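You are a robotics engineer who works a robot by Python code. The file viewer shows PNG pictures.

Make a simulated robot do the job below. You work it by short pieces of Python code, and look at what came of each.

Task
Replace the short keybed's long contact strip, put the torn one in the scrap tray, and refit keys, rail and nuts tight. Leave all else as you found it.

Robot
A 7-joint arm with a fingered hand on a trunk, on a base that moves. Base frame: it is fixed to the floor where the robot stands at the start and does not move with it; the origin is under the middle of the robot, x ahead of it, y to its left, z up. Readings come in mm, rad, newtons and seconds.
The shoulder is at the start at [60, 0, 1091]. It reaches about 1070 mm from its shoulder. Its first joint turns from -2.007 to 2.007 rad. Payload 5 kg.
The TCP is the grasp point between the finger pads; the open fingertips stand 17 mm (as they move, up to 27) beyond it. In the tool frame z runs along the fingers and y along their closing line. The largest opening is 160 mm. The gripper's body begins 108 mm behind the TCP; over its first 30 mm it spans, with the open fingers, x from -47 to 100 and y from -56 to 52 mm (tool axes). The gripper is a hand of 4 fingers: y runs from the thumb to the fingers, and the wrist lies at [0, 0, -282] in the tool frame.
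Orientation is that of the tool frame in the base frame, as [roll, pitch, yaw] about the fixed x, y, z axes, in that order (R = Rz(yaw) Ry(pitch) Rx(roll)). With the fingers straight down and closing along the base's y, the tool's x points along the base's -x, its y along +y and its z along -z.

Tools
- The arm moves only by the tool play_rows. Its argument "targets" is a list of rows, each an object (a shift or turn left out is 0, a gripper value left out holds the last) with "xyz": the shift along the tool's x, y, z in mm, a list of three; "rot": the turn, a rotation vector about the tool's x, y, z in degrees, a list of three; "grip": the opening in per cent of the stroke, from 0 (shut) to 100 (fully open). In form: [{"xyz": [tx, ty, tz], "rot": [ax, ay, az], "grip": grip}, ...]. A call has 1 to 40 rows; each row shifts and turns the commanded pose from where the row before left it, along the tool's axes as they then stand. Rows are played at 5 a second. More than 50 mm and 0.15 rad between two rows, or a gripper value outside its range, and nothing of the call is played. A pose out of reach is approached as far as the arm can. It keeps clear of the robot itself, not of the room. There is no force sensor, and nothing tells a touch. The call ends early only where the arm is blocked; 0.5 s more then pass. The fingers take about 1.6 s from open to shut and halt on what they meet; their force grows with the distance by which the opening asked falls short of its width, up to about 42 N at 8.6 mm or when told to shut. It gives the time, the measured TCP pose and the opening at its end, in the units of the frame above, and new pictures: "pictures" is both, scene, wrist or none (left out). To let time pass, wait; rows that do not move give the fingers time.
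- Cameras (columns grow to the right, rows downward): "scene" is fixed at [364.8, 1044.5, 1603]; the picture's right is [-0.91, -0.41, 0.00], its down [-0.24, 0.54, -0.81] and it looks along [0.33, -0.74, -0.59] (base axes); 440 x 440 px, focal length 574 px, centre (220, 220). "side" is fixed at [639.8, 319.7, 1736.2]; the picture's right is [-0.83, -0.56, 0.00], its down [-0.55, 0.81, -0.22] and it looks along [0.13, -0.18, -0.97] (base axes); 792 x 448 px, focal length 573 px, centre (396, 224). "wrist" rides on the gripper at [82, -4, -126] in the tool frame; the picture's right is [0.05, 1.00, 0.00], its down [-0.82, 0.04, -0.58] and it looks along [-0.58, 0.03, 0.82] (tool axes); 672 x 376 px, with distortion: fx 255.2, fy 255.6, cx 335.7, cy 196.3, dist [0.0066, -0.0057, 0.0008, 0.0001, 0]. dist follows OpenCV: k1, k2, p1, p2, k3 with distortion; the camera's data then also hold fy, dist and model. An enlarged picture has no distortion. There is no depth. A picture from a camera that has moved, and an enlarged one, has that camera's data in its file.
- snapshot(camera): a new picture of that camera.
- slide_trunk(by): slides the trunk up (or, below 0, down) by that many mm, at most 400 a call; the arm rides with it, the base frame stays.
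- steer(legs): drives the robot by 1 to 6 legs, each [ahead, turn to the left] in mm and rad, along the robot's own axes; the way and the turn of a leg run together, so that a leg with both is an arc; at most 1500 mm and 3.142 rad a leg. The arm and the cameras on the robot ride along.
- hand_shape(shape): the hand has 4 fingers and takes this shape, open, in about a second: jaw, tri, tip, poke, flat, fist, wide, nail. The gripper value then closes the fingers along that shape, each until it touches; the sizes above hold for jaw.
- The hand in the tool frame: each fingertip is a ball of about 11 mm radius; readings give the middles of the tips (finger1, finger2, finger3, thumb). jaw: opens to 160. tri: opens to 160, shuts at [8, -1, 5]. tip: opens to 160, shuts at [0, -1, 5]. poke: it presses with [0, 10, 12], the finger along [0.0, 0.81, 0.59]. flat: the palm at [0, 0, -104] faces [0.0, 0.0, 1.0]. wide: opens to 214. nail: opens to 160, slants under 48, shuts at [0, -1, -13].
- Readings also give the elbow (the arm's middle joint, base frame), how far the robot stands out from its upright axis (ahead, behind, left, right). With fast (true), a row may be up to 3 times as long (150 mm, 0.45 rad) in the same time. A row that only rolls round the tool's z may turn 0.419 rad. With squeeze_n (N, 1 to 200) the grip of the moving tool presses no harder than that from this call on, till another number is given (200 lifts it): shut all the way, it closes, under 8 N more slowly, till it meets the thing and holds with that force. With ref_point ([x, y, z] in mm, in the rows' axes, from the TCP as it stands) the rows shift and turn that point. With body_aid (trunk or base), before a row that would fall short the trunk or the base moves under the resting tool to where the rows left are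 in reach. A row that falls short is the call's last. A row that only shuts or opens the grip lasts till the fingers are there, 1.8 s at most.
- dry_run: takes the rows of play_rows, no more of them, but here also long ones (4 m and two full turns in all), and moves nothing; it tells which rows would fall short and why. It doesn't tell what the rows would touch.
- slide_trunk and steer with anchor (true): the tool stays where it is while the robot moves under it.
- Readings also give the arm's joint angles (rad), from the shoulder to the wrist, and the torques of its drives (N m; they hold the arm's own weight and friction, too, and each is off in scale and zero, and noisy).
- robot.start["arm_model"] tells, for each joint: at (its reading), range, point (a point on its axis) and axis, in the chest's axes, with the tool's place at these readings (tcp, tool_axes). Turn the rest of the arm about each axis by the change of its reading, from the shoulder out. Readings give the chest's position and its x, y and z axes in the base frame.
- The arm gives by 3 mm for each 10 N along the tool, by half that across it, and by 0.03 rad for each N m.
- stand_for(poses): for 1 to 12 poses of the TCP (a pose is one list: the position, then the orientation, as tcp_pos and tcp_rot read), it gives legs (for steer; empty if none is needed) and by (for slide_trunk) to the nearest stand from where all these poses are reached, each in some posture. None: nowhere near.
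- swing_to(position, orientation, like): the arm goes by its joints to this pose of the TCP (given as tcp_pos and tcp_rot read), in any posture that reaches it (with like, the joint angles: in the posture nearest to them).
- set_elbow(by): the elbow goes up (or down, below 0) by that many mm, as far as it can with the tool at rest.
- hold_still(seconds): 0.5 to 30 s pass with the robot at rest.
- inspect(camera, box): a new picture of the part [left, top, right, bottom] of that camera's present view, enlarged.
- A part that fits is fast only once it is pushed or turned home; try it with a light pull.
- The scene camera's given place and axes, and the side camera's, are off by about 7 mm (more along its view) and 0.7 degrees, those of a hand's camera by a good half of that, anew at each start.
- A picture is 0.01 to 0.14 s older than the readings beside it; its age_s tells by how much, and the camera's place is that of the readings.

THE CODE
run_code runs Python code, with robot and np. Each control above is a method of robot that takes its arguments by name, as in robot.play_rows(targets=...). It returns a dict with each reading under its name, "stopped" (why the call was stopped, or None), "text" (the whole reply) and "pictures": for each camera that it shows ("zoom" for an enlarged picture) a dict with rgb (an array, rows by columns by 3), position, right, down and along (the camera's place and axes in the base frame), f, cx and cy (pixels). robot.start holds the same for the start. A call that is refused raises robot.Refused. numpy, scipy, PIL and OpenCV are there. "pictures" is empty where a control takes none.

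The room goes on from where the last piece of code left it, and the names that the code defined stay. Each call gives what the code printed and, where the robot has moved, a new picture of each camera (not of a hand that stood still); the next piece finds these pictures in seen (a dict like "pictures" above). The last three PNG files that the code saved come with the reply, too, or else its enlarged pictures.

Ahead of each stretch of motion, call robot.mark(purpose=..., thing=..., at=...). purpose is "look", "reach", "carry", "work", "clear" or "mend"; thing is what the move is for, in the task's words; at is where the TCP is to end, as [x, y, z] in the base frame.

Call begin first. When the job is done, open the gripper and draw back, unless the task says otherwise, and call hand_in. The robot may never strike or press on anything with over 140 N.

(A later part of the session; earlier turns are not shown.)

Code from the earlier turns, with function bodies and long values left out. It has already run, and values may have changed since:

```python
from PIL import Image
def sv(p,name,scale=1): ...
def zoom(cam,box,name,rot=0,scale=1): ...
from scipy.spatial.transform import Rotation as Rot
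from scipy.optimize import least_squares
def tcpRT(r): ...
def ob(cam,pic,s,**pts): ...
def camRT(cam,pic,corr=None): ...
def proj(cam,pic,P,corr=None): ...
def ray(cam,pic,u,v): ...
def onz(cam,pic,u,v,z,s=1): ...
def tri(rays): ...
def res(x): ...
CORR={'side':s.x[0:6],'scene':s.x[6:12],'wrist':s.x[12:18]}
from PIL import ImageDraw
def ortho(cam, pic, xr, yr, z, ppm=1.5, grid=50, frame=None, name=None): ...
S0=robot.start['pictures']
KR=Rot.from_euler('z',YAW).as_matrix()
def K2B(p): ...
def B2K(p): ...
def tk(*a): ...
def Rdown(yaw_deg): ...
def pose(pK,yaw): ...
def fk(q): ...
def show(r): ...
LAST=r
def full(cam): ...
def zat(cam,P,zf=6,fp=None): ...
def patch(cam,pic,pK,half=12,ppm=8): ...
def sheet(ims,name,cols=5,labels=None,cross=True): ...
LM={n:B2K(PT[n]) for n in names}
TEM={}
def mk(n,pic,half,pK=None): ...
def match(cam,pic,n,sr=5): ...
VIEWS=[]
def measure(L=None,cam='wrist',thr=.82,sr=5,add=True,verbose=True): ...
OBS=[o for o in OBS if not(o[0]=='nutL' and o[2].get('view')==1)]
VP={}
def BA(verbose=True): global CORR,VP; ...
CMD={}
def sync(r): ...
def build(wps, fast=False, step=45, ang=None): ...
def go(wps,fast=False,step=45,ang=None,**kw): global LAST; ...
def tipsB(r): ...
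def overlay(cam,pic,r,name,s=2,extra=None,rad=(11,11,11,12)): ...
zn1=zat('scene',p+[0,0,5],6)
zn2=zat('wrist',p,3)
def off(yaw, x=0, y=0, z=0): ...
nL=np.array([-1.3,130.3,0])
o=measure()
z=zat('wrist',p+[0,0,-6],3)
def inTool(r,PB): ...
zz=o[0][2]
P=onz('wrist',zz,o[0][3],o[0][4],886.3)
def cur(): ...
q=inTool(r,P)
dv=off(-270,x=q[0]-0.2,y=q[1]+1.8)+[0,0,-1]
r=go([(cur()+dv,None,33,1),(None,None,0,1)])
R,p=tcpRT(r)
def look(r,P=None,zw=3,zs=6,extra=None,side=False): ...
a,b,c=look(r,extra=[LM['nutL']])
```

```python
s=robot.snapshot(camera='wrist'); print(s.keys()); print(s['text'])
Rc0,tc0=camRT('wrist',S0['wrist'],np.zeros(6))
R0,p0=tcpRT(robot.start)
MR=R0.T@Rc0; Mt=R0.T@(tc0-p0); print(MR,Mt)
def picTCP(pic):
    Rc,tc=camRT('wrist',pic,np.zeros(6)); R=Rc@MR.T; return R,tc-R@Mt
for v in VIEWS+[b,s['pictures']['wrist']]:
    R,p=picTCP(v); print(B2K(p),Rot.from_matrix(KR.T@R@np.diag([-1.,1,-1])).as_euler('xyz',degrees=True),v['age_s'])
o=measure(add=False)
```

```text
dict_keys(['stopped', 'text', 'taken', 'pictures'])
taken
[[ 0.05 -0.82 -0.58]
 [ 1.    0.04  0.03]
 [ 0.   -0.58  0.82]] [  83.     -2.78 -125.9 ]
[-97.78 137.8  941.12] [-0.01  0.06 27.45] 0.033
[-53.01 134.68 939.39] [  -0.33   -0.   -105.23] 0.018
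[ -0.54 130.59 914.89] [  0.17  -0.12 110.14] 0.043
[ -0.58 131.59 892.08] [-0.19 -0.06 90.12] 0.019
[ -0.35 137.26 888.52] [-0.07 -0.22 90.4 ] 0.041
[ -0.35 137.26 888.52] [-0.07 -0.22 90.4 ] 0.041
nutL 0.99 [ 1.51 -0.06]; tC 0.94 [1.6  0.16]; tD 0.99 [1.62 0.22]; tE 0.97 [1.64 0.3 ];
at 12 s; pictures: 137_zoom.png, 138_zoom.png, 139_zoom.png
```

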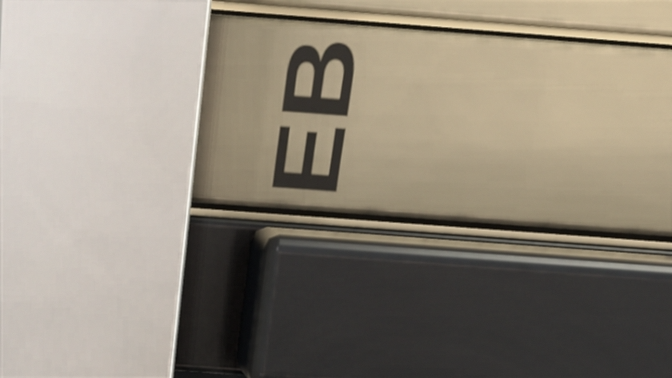

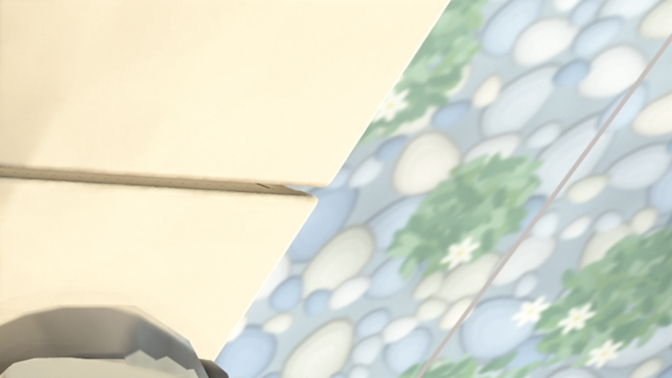

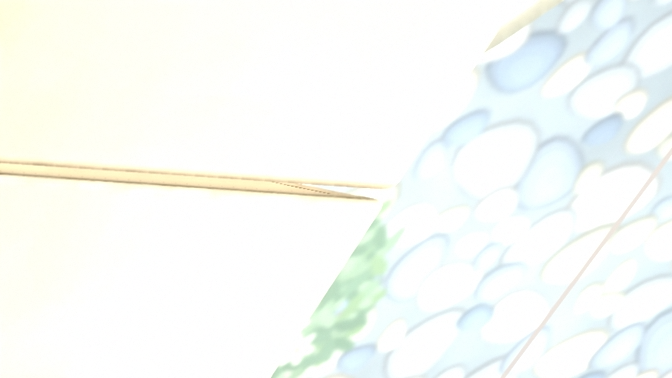

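```python
def Rrpy(e): return KR@Rot.from_euler('xyz',e,degrees=True).as_matrix()@np.diag([-1.,1,-1])
RD={0:tcpRT(robot.start),1:(Rrpy([-0.03,0,27.57]),K2B([-98.15,139.07,942.1])),2:(Rrpy([-0.26,0.06,-105.14]),K2B([-50.31,134.93,938.1])),
    3:(Rrpy([0.15,-0.23,110.19]),K2B([-2.14,127.93,915.35])),4:(Rrpy([-0.21,0.06,90.19]),K2B([-1.93,129.32,891.]))}
ms=[];mt=[]
for v,pic in enumerate([S0['wrist']]+VIEWS):
    Rc,tc=camRT('wrist',pic,np.zeros(6)); R,p=RD[v]; ms.append(R.T@Rc); mt.append(R.T@(tc-p))
print(np.array(mt)); MR=Rot.from_matrix(ms).mean().as_matrix(); Mt=np.array([82.,-4,-126]); print([np.degrees(Rot.from_matrix(m@MR.T).as_rotvec()) for m in ms])
TRUE={}
def mount(c=None):
    c=CORR['wrist'] if c is None else c
    return MR@Rot.from_rotvec(c[3:]).as_matrix(), Mt+MR@c[:3]
_cam0=camRT
def camRT(cam,pic,corr=None):
    if cam=='wrist' and corr is None and 'true' in pic:
        R,p=pic['true']; a,b=mount(); return R@a,p+R@b
    return _cam0(cam,pic,corr)
def prior(R,p,pic):
    R2,p2=picTCP(pic); return Rot.from_matrix([R,R2]).mean().as_matrix(),0.6*p+0.4*p2
PR={v:prior(*RD[v],pic) for v,pic in enumerate([S0['wrist']]+VIEWS)}
def BA(verbose=True):
    global CORR,VP
    nm=sorted({o[0] for o in OBS}); vs=sorted({o[2]['view'] for o in OBS if o[1]=='wrist'})
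    ni={n:i for i,n in enumerate(nm)}; vi={v:i for i,v in enumerate(vs)}
    Rn=[];tn=[];uv=[];ci=[];pi=[];wi=[];sg=[];tcps=[]
    for n,cam,p,u,v in OBS:
        if cam=='wrist':
            R,t=PR[p['view']]; tcps.append(t); R,t=R@MR,t+R@Mt
        else: R,t=camRT(cam,p,np.zeros(6)); tcps.append(t)
        Rn.append(R);tn.append(t);uv.append([(u-p['cx'])/p['f'],(v-p['cy'])/p['f']])
        ci.append(['side','scene','wrist'].index(cam));pi.append(ni[n]);wi.append(vi[p['view']] if cam=='wrist' else len(vs))
        dist=np.linalg.norm(K2B(LM[n])-t); sg.append(np.hypot(0.1/dist,0.25/p['f']) if n in TEM and cam!='scene' and p.get('view',1)!=0 else np.hypot(.2/dist,0.6/p['f']))
    Rn,tn,uv,ci,pi,wi,sg,tcps=map(np.array,(Rn,tn,uv,ci,pi,wi,sg,tcps))
    def res(x):
        C=x[:18].reshape(3,6); V=np.vstack([x[18:18+6*len(vs)].reshape(-1,6),np.zeros(6)]); P=x[18+6*len(vs):].reshape(-1,3)
        X=K2B(P)[pi]
        X=Rot.from_rotvec(-V[wi,3:]).apply(X-tcps-V[wi,:3])+tcps
        q=np.einsum('nij,ni->nj',Rn,X-tn)-C[ci,:3]; q=Rot.from_rotvec(-C[ci,3:]).apply(q)
        e=((q[:,:2]/q[:,2:]-uv)/sg[:,None]).ravel(); e=e/(1+(e/2.5)**2)**.25
        r=[e]
        for k,s in enumerate((1,1,.55)): r+=[C[k,:3]/(np.array([4,4,6])*s),C[k,3:]/(0.007*s)]
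        for v in vs: r+=[V[vi[v],:3]/(np.array([1.,1.,.7]) if v==0 else .5),V[vi[v],3:]/.0012]
        for g,sd in ((['nutL','nutR'],.1),(['scrRR','scrRL','scrFR','scrFL'],.1),(['cRR','cRL','cFR','cFL'],.1),(['d1','d4','d7'],.1),([n for n in nm if n[0] in 'tgk'],.3)):
            g=[n for n in g if n in ni]; zz=P[[ni[n] for n in g],2]; r.append((zz-zz.mean())/sd)
        return np.concatenate(r)
    x0=np.concatenate([CORR['side'],CORR['scene'],CORR['wrist']]+[VP.get(v,np.zeros(6)) for v in vs]+[LM[n] for n in nm])
    s=least_squares(res,x0,x_scale='jac',max_nfev=40)
    CORR={'side':s.x[0:6],'scene':s.x[6:12],'wrist':s.x[12:18]}
    VP={v:s.x[18+6*i:24+6*i] for v,i in vi.items()}
    for v in vs: TRUE[v]=(Rot.from_rotvec(VP[v][3:]).as_matrix()@PR[v][0],PR[v][1]+VP[v][:3])
    for n,p in zip(nm,s.x[18+6*len(vs):].reshape(-1,3)): LM[n]=p
    if verbose:
        print('cost %.1f'%s.cost,'n',len(OBS),'wrist corr',CORR['wrist']*[1,1,1,57.3,57.3,57.3])
        print({n:LM[n].round(2).tolist() for n in ('nutL','nutR','scrFL','scrFR','tD','tD2','tG','kFL','cFL') })
def rpy(R): return Rot.from_matrix(KR.T@R@np.diag([-1.,1,-1])).as_euler('xyz',degrees=True)
NOW={}
def locate(L=None,thr=.85,sr=4,refit=True):
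    fw=full('wrist'); v=max(PR)+1; PR[v]=prior(*tcpRT(LAST),fw); fw['true']=PR[v]; out=[]
    R,t=camRT('wrist',fw)
    for n in (L or list(TEM)):
        P=K2B(LM[n]); u,w=proj('wrist',fw,P)
        if ((P-t)@R)[2]<30 or not(8<u<664 and 8<w<368): continue
        z=zat('wrist',P,6 if np.linalg.norm(P-t)>150 else 4,fw); z['true']=PR[v]; z['view']=v; sc,d=match('wrist',z,n,sr)
        if sc>thr: out.append((n,'wrist',z,*proj('wrist',z,K2B(LM[n]+d))))
    OBS.extend(out)
    if out: BA(refit)
    else: TRUE[v]=PR[v]
    NOW['T']=TRUE[v]; NOW['t']=LAST['time']; R,p=TRUE[v]
    print('located by',[o[0] for o in out],'K',B2K(p),'rpy',rpy(R),'minus cmd',(p-CMD['p'])@KR)
    return TRUE[v]
def nowT():
    if NOW.get('t')!=LAST['time']: NOW['T']=prior(*tcpRT(LAST),full('wrist')); NOW['t']=LAST['time']
    return NOW['T']
def tipsB(r):
    R,p=nowT(); return np.array(r['fingertips'])@R.T+p
def wz(P,zf=3):
    fw=full('wrist'); fw['true']=nowT(); z=zat('wrist',P,zf,fw); z['true']=nowT(); return z
def look(r=None,P=None,zw=3,zs=6,extra=None,side=False):
    r=LAST; R,p=nowT(); P=p+R@[0,0,6] if P is None else K2B(P)
    a=zat('scene',P,zs); overlay('scene',a,r,'a.png',2.2,extra,rad=(10.3,10.3,10.3,12))
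    b=wz(P,zw); overlay('wrist',b,r,'b.png',1.7,extra,rad=(10.3,10.3,10.3,12))
    c=None
    if side: c=zat('side',P,side); overlay('side',c,r,'c.png',1.4,extra,rad=(10.3,10.3,10.3,12))
    return a,b,c
def jac(q):
    R,p,_=fk(q); J=np.zeros((6,7))
    for i in range(7):
        d=np.array(q,float); d[i]+=1e-5; R2,p2,_=fk(d); J[:3,i]=(p2-p)/1e-5/1000; J[3:,i]=Rot.from_matrix(R2@R.T).as_rotvec()/1e-5
    return J
def wrench(r,tq0):
    C=np.array(r['chest axes']).T; J=jac(r['joint angles']); d=np.array(r['joint torques'])-np.array(tq0); W=1/np.array([1,1,.7,.7,.15,.15,.05])
    F=np.linalg.lstsq(J.T*W[:,None],-d*W,rcond=None)[0]; return (KR.T@C@F[:3]),(KR.T@C@F[3:])
R,p=locate()
for v in TRUE: print(v,B2K(TRUE[v][1]),rpy(TRUE[v][0]),VP[v][:3])
print('nut in tool',(K2B(LM['nutL'])-p)@R)
print(wrench(LAST,[0.39,-37.04,-8.92,-8.09,-0.08,0.1,-0.24]))
_=look(extra=[LM['nutL']])
```

```text
[[  83.     -2.78 -125.9 ]
 [  83.15   -3.95 -125.  ]
 [  82.19   -5.05 -127.09]
 [  80.83   -5.17 -125.59]
 [  81.01   -4.06 -126.8 ]]
[array([-0.  ,  0.  , -0.07]), array([-0.02,  0.06,  0.05]), array([ 0.06, -0.06,  0.02]), array([-0.02,  0.11, -0.02]), array([-0.02, -0.12,  0.01])]
cost 21.8 n 86 wrist corr [-3.85 -0.89 -2.05  0.25  0.4   0.07]
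{'nutL': [-0.93, 129.95, 885.3], 'nutR': [-0.61, -131.93, 885.3], 'scrFL': [-126.79, 131.58, 844.67], 'scrFR': [-126.47, -134.1, 844.66], 'tD': [-19.02, 78.87, 864.01], 'tD2': [-18.83, -80.89, 863.87], 'tG': [-18.94, 12.03, 863.91], 'kFL': [-156.62, 112.44, 863.62], 'cFL': [-140.35, 142.62, 842.4]}
located by ['nutL', 'tC', 'tD', 'tE'] K [ -3.21 135.5  888.78] rpy [-0.08 -0.19 90.4 ] minus cmd [ 0.17  3.59 -1.22]
0 [-242.85 -228.21  942.  ] [ 0.04  0.01 -6.42] [-0.28  0.17  0.34]
1 [-98.11 138.92 941.7 ] [-0.03  0.03 27.53] [0.49 0.14 0.03]
2 [-51.04 135.29 938.37] [  -0.3     0.06 -105.19] [-0.29  0.17 -0.2 ]
3 [ -1.85 128.28 915.38] [  0.22  -0.18 110.23] [ 0.02 -0.15  0.25]
4 [ -2.08 129.62 891.06] [-0.2 -0.  90.2] [-0.14 -0.22 -0.33]
5 [ -3.21 135.5  888.78] [-0.08 -0.19 90.4 ] [-0.02 -0.    0.08]
nut in tool [ 5.58 -2.24  3.47]
(array([-3.12,  6.62,  0.72]), array([-0.22, -1.29, -0.01]))
at 12 s; pictures: a.png, b.png
```

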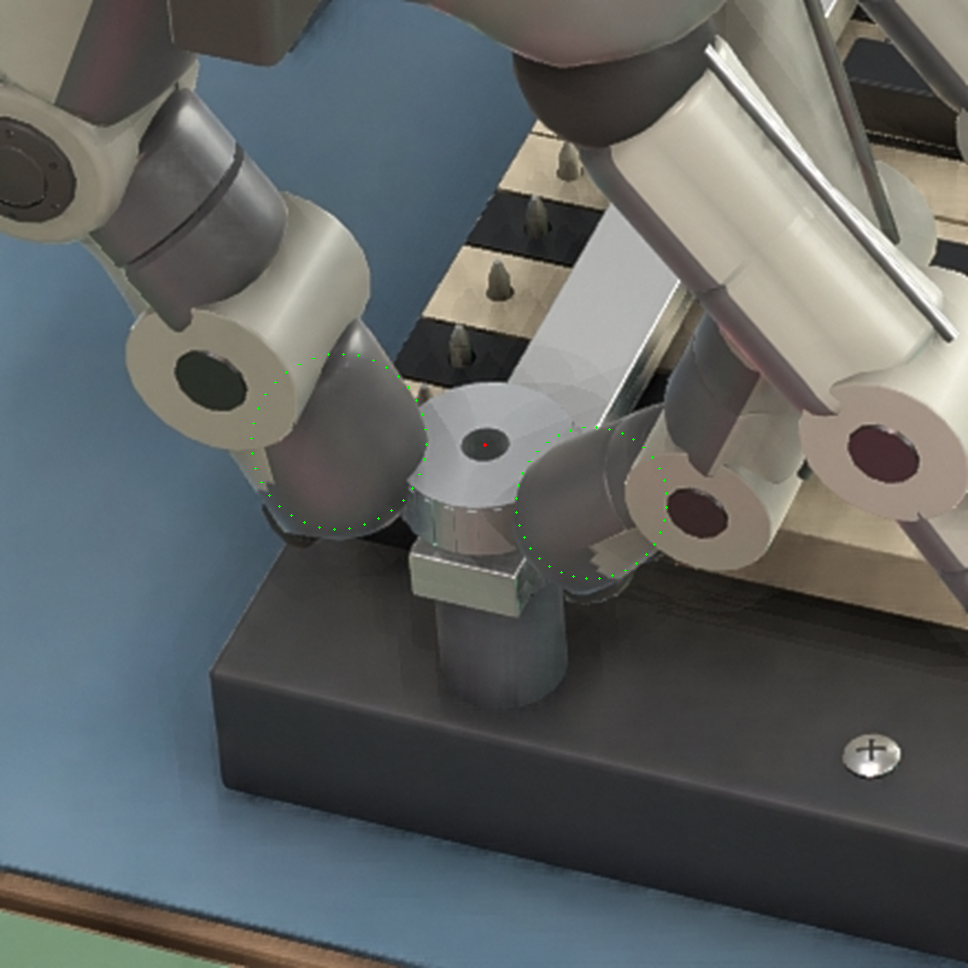

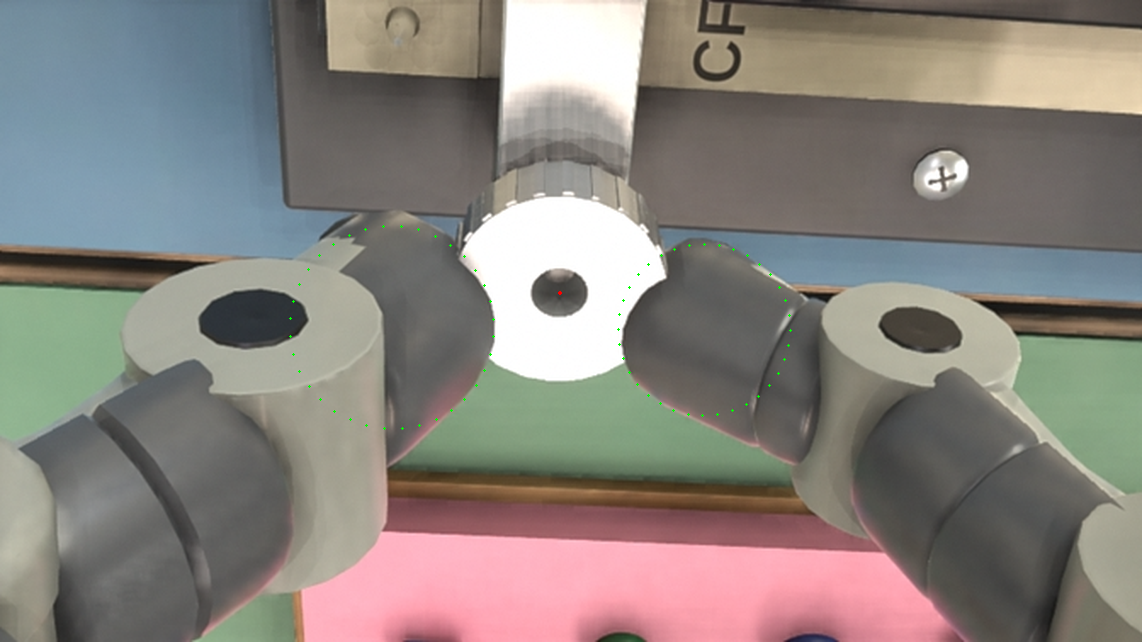

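```python
nutpic0=wz(K2B(LM['nutL']),6)
tq_free=[0.39,-37.04,-8.92,-8.09,-0.08,0.1,-0.24]
def turn(c,y0,y1,z0,z1,yoff=-2.2,dstep=8.3,grip=None):
    n=int(np.ceil(abs(y1-y0)/dstep)); W=[]
    for i in range(1,n+1):
        y=y0+(y1-y0)*i/n; W.append((np.array([c[0],c[1],z0+(z1-z0)*i/n])-off(y,y=yoff),y,grip,1))
    return W
c=LM['nutL'][:2].copy()
r=go([(np.array([c[0],c[1]-0.7,890])-off(-270,y=-2.2),-270,0,2)]+turn(c,-270,-233,890,890.2),squeeze_n=25)
R,p=locate(['tC','tD','tE','scrRL','scrFL','tF','kFL'])
print('nut in tool',(K2B(LM['nutL'])-p)@R, wrench(LAST,tq_free))
_=look(extra=[LM['nutL']])
nutpic1=wz(K2B(LM['nutL']),6)
sheet([np.asarray(nutpic0['rgb']),np.asarray(nutpic1['rgb'])],'c.png',2,cross=False)
```

```text
t 14.2 K [ -6.18 132.72 889.7 ] rpy [  0.32  -0.52 126.92] w 19.2 stop None
  q [-0.5   0.79 -0.82  1.6   0.31  1.23  2.13] tq [  6.41 -37.   -12.17  -9.    -1.58  -2.29  -0.27] tips [[30.0, 94.9, 5.0], [0.5, 15.4, 4.9], [-30.1, 94.9, 3.6], [0.1, -23.0, 2.1]]
  rows 7 err K [-3.49  4.1  -0.5 ] rot [ 0.22  0.57 -0.08]
cost 30.6 n 90 wrist corr [-3.92 -0.86 -2.15  0.25  0.41  0.08]
{'nutL': [-0.98, 129.87, 885.41], 'nutR': [-0.7, -131.98, 885.42], 'scrFL': [-126.83, 131.53, 844.78], 'scrFR': [-126.54, -134.13, 844.78], 'tD': [-19.07, 78.77, 864.11], 'tD2': [-18.91, -80.94, 863.98], 'tG': [-19.0, 11.98, 864.02], 'kFL': [-156.66, 112.39, 863.73], 'cFL': [-140.38, 142.56, 842.52]}
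located by ['tC', 'tD', 'tE', 'tF'] K [ -6.08 133.11 889.49] rpy [  0.32  -0.49 126.9 ] minus cmd [-3.4   4.49 -0.71]
nut in tool [ 5.69 -2.15  4.02] (array([-8.74,  4.77,  1.57]), array([ 0.39, -0.23, -0.04]))
at 14 s; pictures: scene, wrist, side, a.png, b.png, c.png
```

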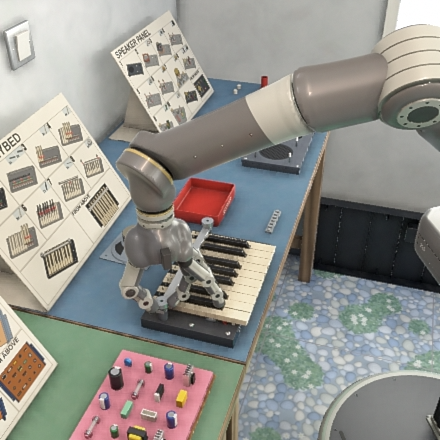

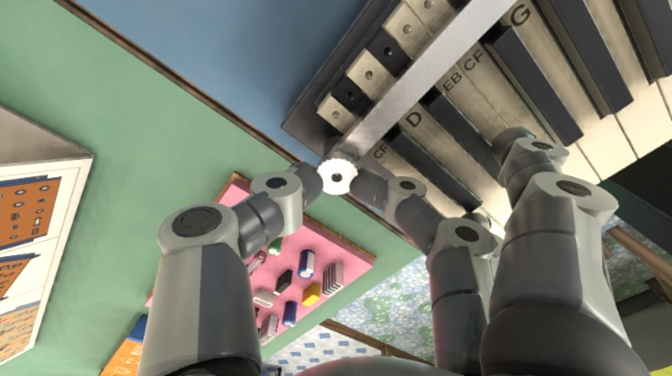

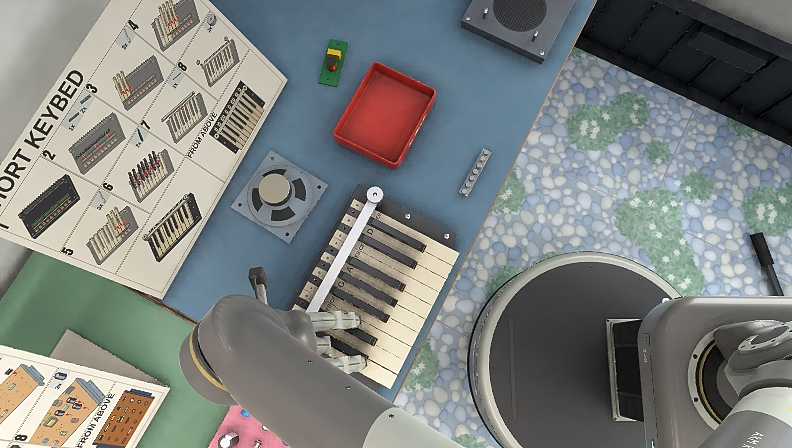

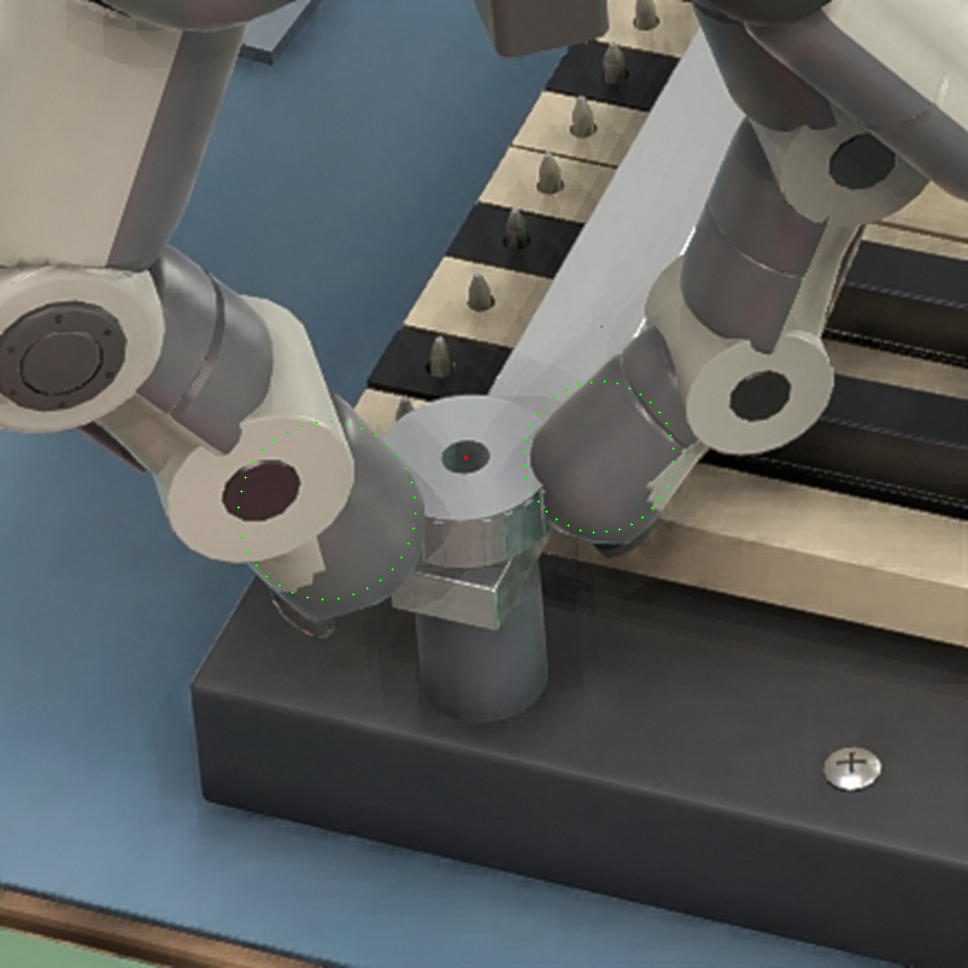

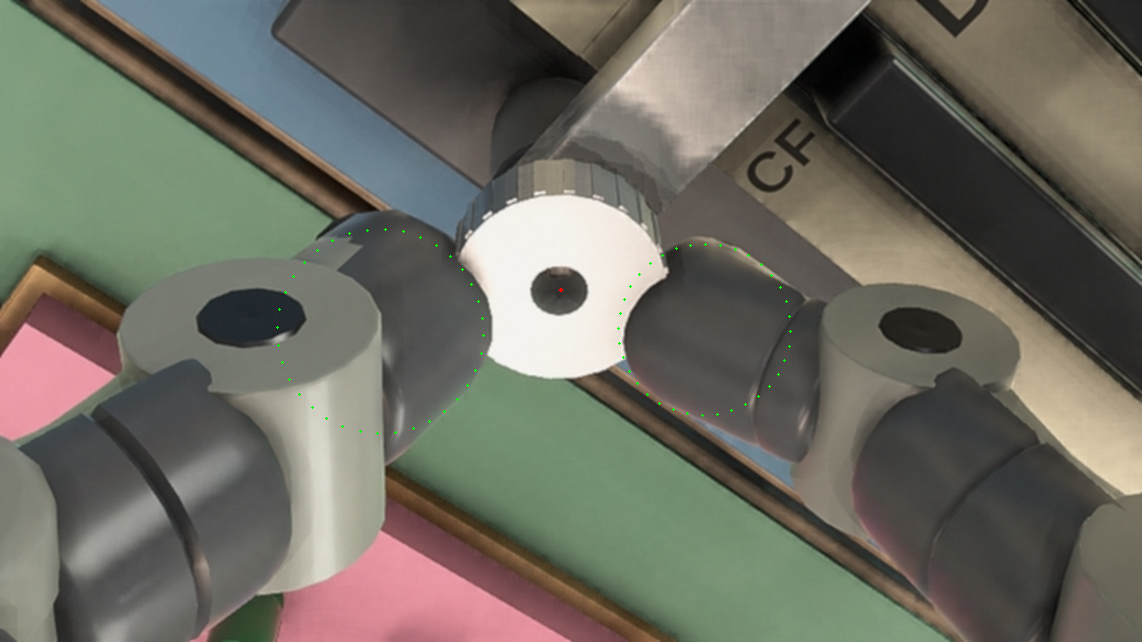

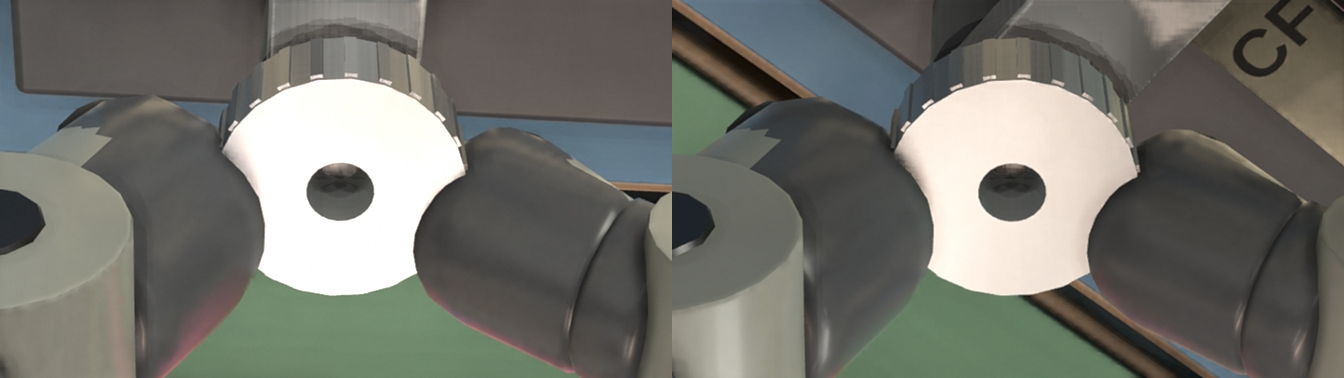

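```python
T=tipsB(LAST); print(B2K(T))
z=zat('scene',(T[0]+T[2])/2,4); overlay('scene',z,LAST,'a.png',2.2,rad=(10.3,10.3,10.3,12))
z=zat('side',(T[0]+T[2])/2,4); overlay('side',z,LAST,'b.png',1.4,rad=(10.3,10.3,10.3,12))
rr=robot.dry_run(targets=[{'xyz':[0,0,0],'rot':[0,0,-1]}]); print(rr['text'])
```

```text
[[ -64.     52.16  884.76]
 [ -18.14  123.48  884.67]
 [-100.07  100.21  886.67]
 [  12.35  146.85  887.26]]
every row is in reach
fingertips at the last pose, as now bent (base frame): [[725.0, 309.0, 885.0], [761.0, 386.0, 885.0], [683.0, 352.0, 886.0], [788.0, 413.0, 887.0]]
at 14 s; pictures: scene, wrist, side, a.png, b.png
```

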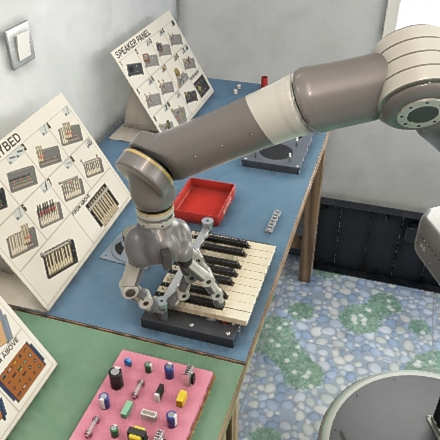

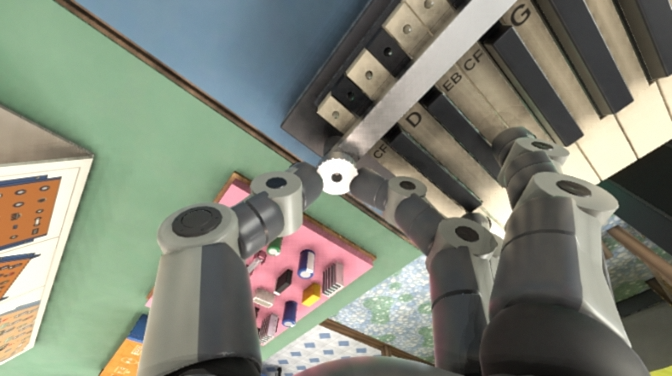

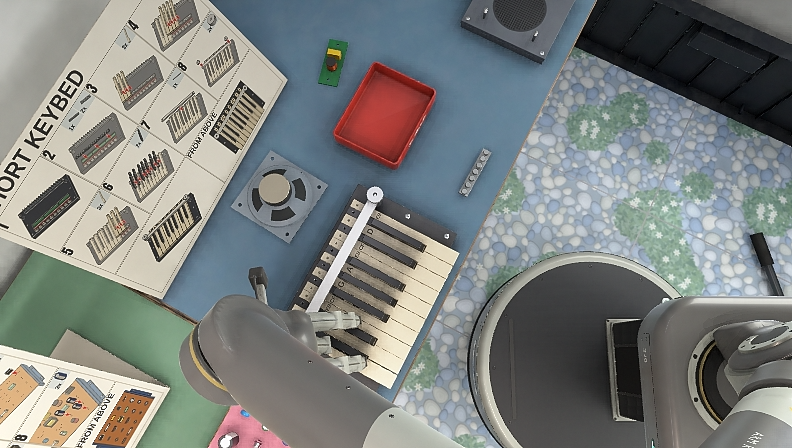

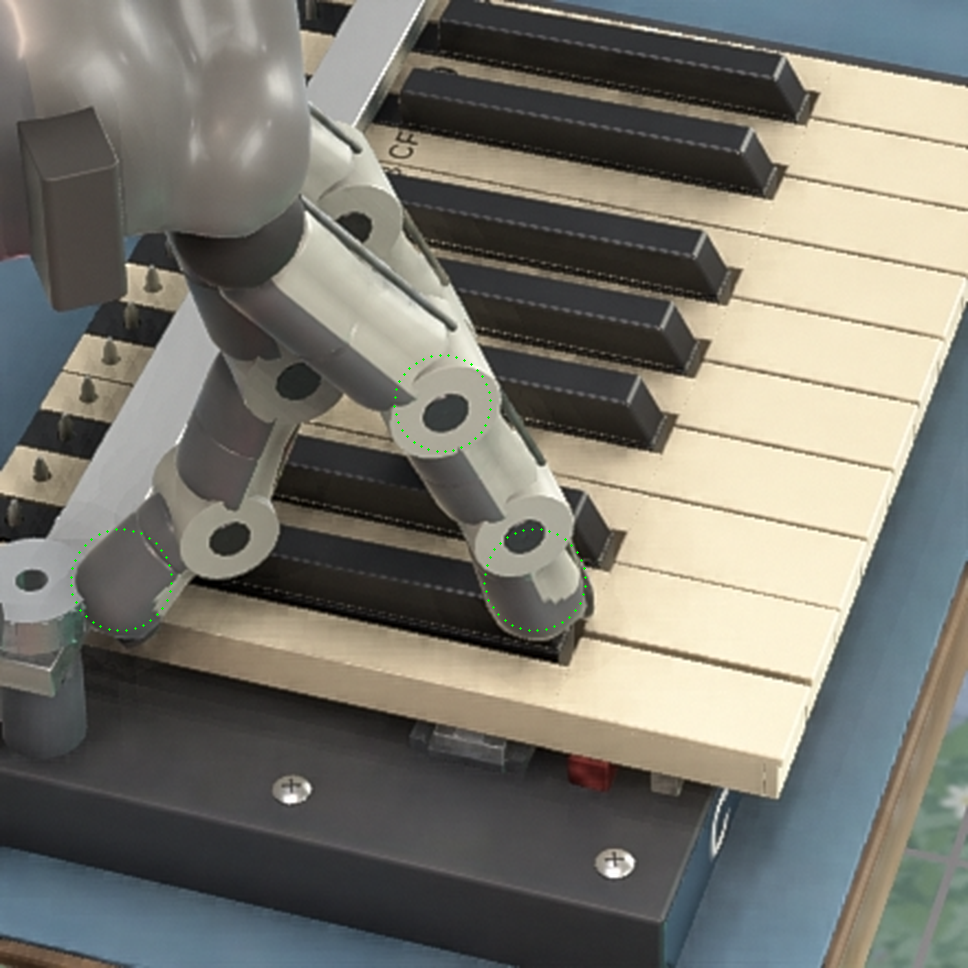

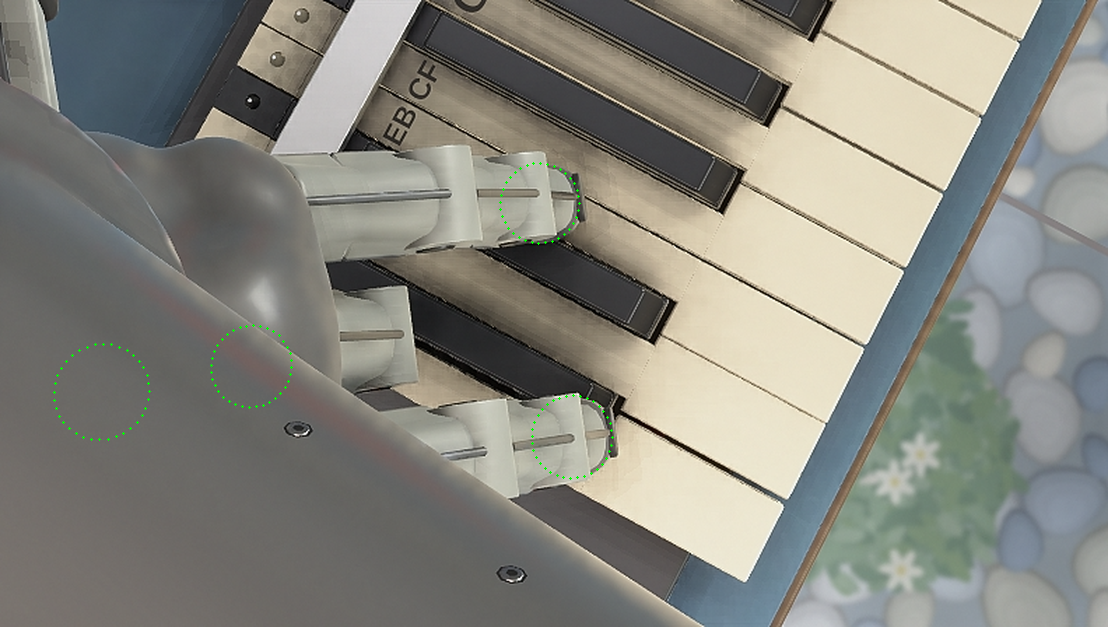

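```python
def turn(c,y0,y1,z0,z1,xy=(0,-2.2),dstep=8.3,grip=None):
    n=int(np.ceil(abs(y1-y0)/dstep)); W=[]
    for i in range(1,n+1):
        y=y0+(y1-y0)*i/n; W.append((np.array([c[0],c[1],z0+(z1-z0)*i/n])-off(y,x=xy[0],y=xy[1]),y,grip,1))
    return W
c=LM['nutL'][:2].copy()
r=go(turn(c,-233,-208,890.4,890.8,xy=(5.6,-2.2),grip=12))
print(wrench(LAST,tq_free))
```

```text
t 15.3 K [ -9.58 132.   889.5 ] rpy [  0.21  -0.52 151.84] w 17.9 stop None
  q [-0.44  0.74 -0.71  1.61  0.23  1.18  1.77] tq [  3.34 -40.32  -9.54 -11.    -0.65  -1.43  -0.35] tips [[30.0, 94.9, 5.0], [0.5, 15.4, 4.9], [-30.1, 94.9, 3.6], [0.5, -21.7, 3.3]]
  rows 4 err K [-2.62  1.44 -1.3 ] rot [ 0.06  0.55 -0.16]
(array([-4.5 , -0.1 , -3.35]), array([ 0.51,  0.34, -0.12]))
at 15 s; pictures: scene, wrist, side
```

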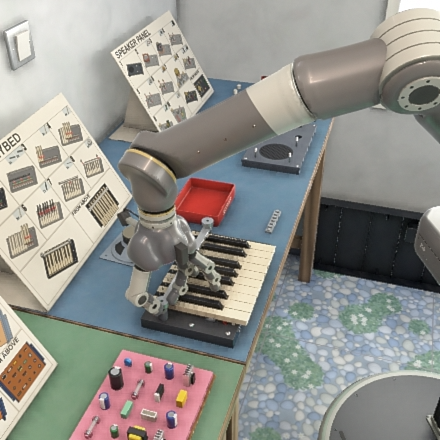

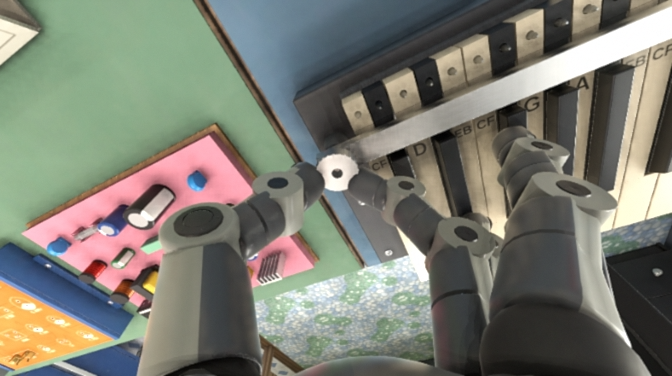

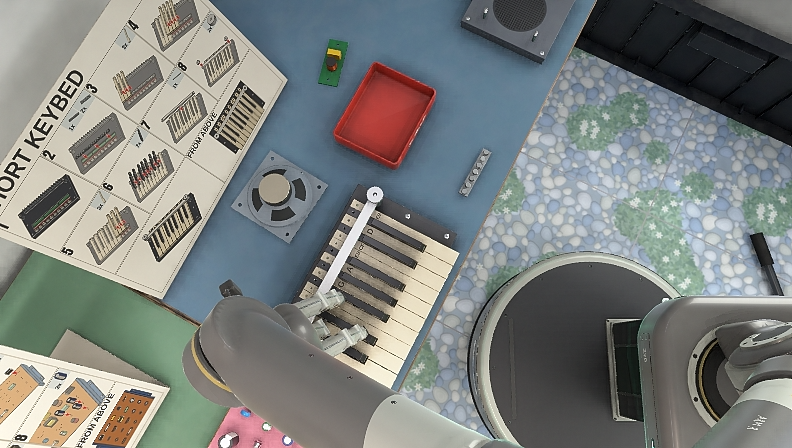

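```python
robot.mark(purpose='mend',thing='left nut',at=[772,399,890])
r=go([(None,None,33,1),(np.array([c[0],c[1],890.5])-off(-208,y=-2.0),-208,33,2)],squeeze_n=15)
R,p=locate(['tC','tD','tE','scrRL','scrFL','tF','kFL','tG'])
o=match('wrist',wz(K2B(LM['nutL']),4),'nutL'); print(o)
print('nut in tool',(K2B(LM['nutL'])-p)@R, wrench(LAST,tq_free))
_=look(extra=[LM['nutL']])
```

```text
t 17.2 K [ -2.91 126.91 891.4 ] rpy [  0.26  -0.23 151.9 ] w 35.1 stop None
  q [-0.43  0.75 -0.71  1.59  0.23  1.19  1.76] tq [  0.38 -37.89  -7.09  -9.38  -0.11   0.03  -0.24] tips [[29.8, 121.2, -11.7], [0.0, 26.5, 6.1], [-30.3, 120.1, -9.9], [0.2, -28.9, 3.9]]
  rows 3 err K [-1.   -1.19  0.9 ] rot [-0.12  0.33 -0.1 ]
cost 34.8 n 95 wrist corr [-3.94 -0.9  -2.17  0.26  0.4   0.09]
{'nutL': [-1.0, 129.75, 885.48], 'nutR': [-0.8, -132.06, 885.49], 'scrFL': [-126.84, 131.44, 844.89], 'scrFR': [-126.63, -134.18, 844.88], 'tD': [-19.1, 78.64, 864.19], 'tD2': [-19.0, -81.02, 864.08], 'tG': [-19.08, 11.87, 864.16], 'kFL': [-156.68, 112.31, 863.95], 'cFL': [-140.39, 142.48, 842.61]}
located by ['tD', 'tE', 'tF', 'kFL', 'tG'] K [ -2.34 127.61 891.2 ] rpy [  0.17  -0.2  151.9 ] minus cmd [-0.42 -0.49  0.7 ]
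(np.float32(0.9898833), array([0.01, 0.27, 0.  ]))
nut in tool [ 0.19 -2.53  5.71] (array([-2.21, -3.41, -0.68]), array([ 0.95, -0.56, -0.01]))
at 17 s; pictures: scene, wrist, side, a.png, b.png
```

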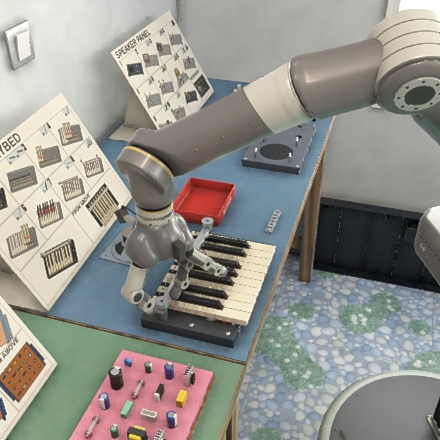

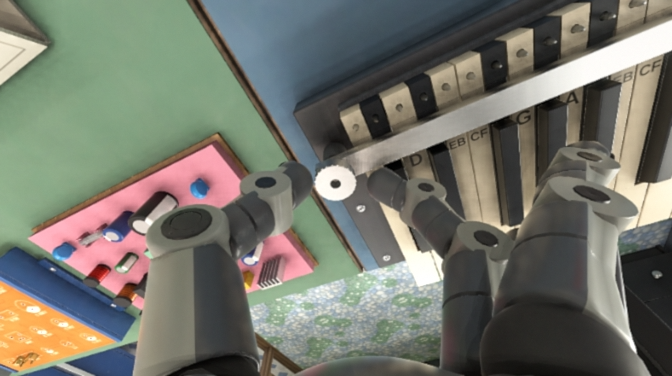

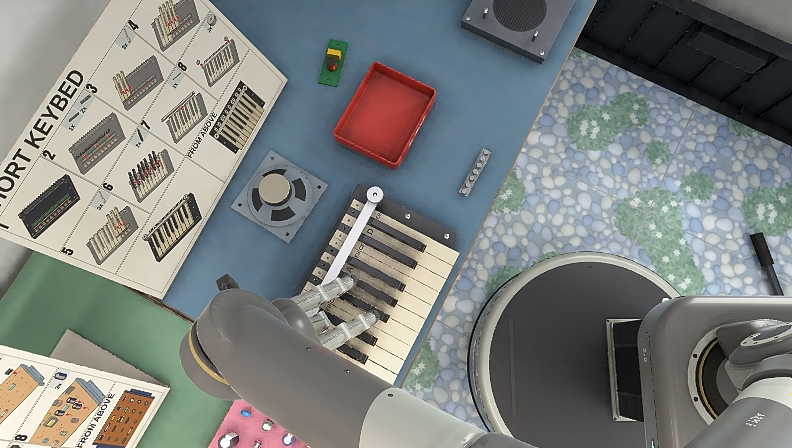

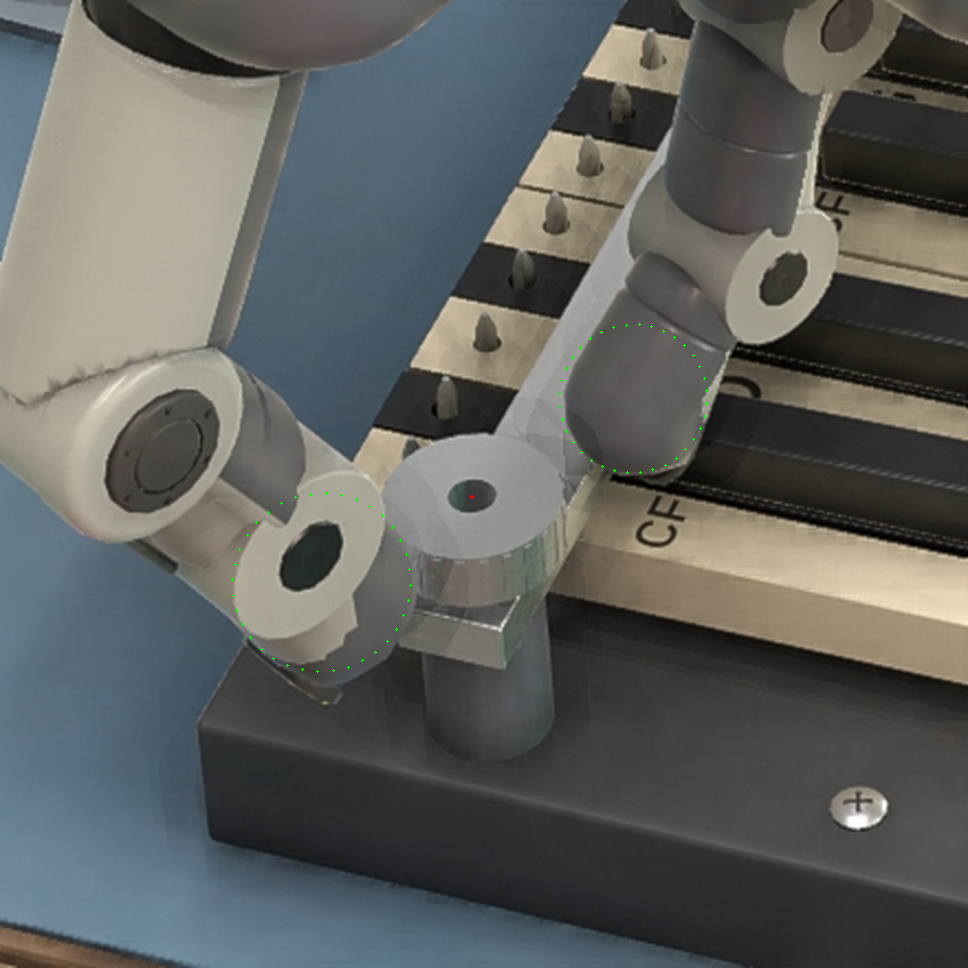

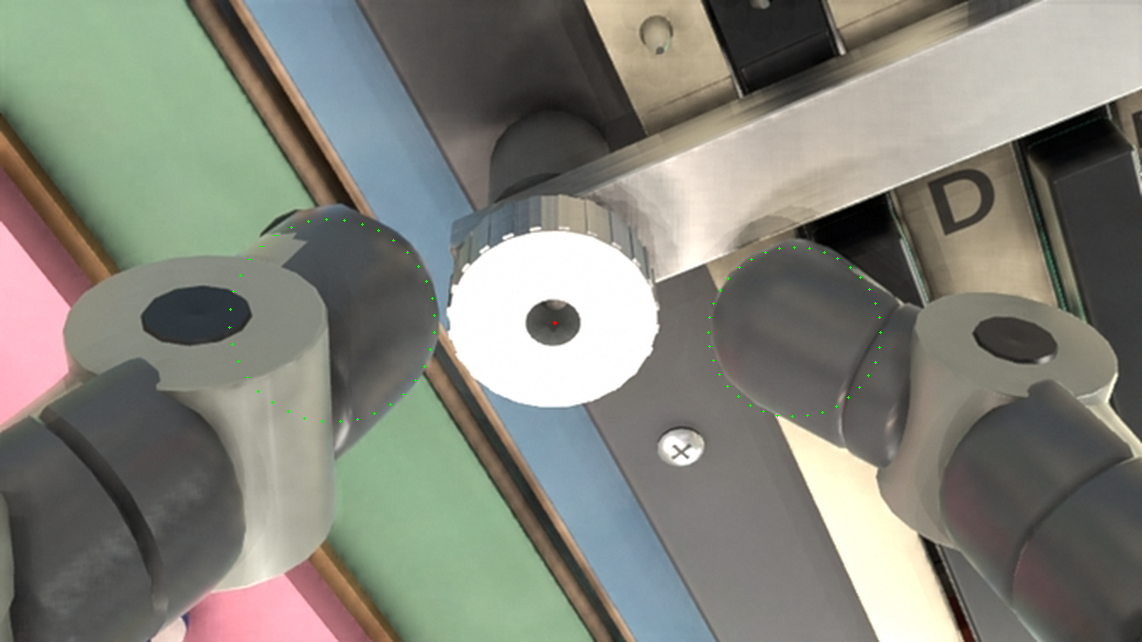

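```python
robot.mark(purpose='work',thing='left nut',at=[772,399,890])
r=go([(cur()+off(-208,y=-1.0)+[0,0,-1.0],-208,28,1),(None,None,18,1),(None,None,18,1)],squeeze_n=12)
R,p=locate(['tC','tD','tE','scrRL','scrFL','tF','kFL','tG'],refit=False)
print('nut in tool',(K2B(LM['nutL'])-p)@R, wrench(LAST,tq_free))
_=look(extra=[LM['nutL']])
```

```text
t 18.9 K [ -6.28 130.01 888.9 ] rpy [  0.21  -0.74 151.55] w 24.9 stop None
  q [-0.43  0.75 -0.71  1.59  0.23  1.2   1.77] tq [  3.14 -36.29  -9.68 -10.14  -0.86  -1.91  -0.31] tips [[29.4, 97.6, 3.1], [-0.7, 20.5, 4.7], [-29.8, 98.7, 2.4], [0.9, -23.3, 2.6]]
  rows 3 err K [-4.84  1.03 -0.6 ] rot [ 0.17  0.75 -0.44]
located by ['tD', 'tE', 'tF', 'kFL', 'tG'] K [ -4.94 130.28 889.87] rpy [  0.22  -0.65 151.58] minus cmd [-3.49  1.29  0.37]
nut in tool [ 3.71 -1.3   4.27] (array([-8.84, -0.85,  3.13]), array([ 1.02, -0.38, -0.09]))
at 19 s; pictures: scene, wrist, side, a.png, b.png
```

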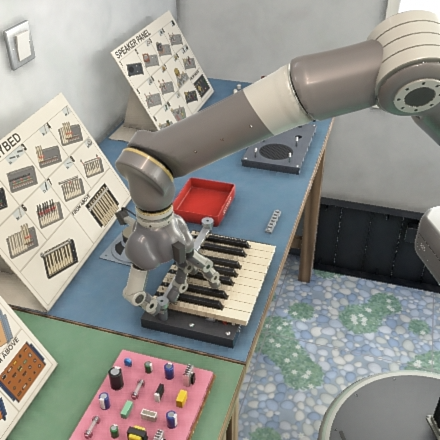

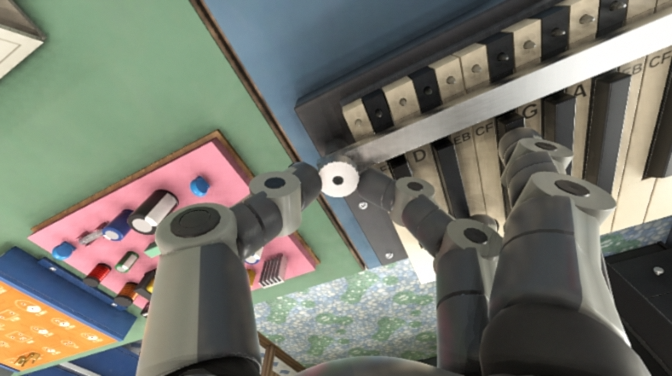

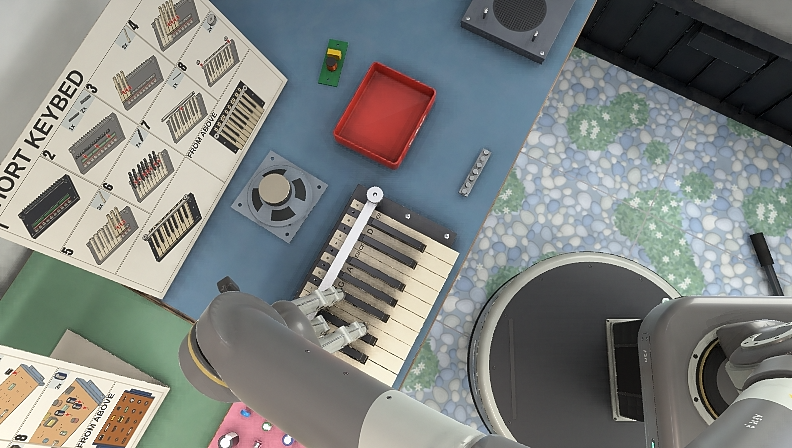

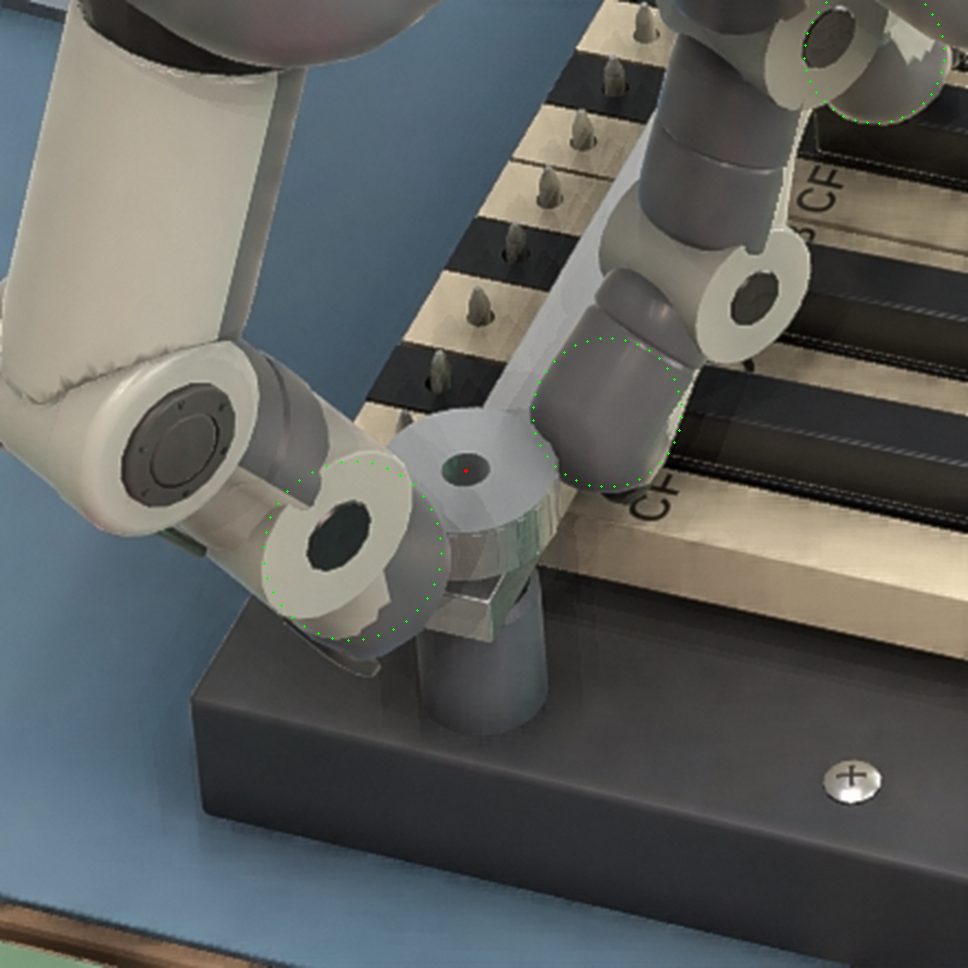

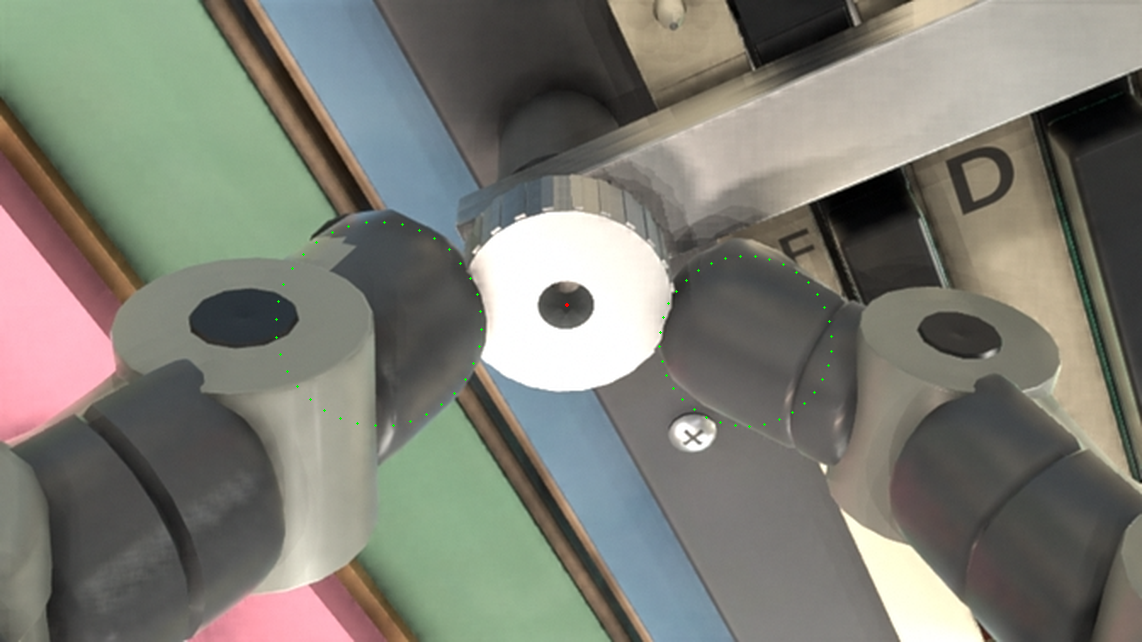

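```python
robot.mark(purpose='mend',thing='left nut',at=[772,399,893])
tq1=[0.38,-37.89,-7.09,-9.38,-0.11,0.03,-0.24]
print(wrench(LAST,tq1))
r=go([(None,None,30,1),(cur()+[0,0,3.0],-208,30,2),(None,None,18,1),(None,None,18,1)],squeeze_n=12)
R,p=locate(['tC','tD','tE','scrRL','scrFL','tF','kFL','tG'],refit=False)
print('nut in tool',(K2B(LM['nutL'])-p)@R, wrench(LAST,tq1))
_=look(extra=[LM['nutL']])
```

```text
(array([-6.62,  2.57,  3.79]), array([ 0.06,  0.18, -0.07]))
t 21.2 K [ -1.09 127.91 893.  ] rpy [ -0.03  -0.23 151.9 ] w 23.2 stop None
  q [-0.43  0.75 -0.71  1.59  0.23  1.19  1.76] tq [  0.36 -36.82  -6.98  -8.76  -0.22   0.46  -0.2 ] tips [[29.6, 100.3, 2.1], [0.8, 19.3, 4.6], [-30.4, 107.3, -1.0], [0.9, -23.3, 2.6]]
  rows 5 err K [ 0.36 -1.08  0.5 ] rot [ 0.14  0.19 -0.1 ]
located by ['tD', 'tE', 'tF', 'kFL', 'tG'] K [ -1.78 128.5  893.29] rpy [ -0.    -0.21 151.92] minus cmd [-0.33 -0.49  0.79]
nut in tool [ 0.14 -1.33  7.81] (array([-0.92, -0.13,  0.8 ]), array([ 0.21, -0.81,  0.04]))
at 21 s; pictures: scene, wrist, side, a.png, b.png
```

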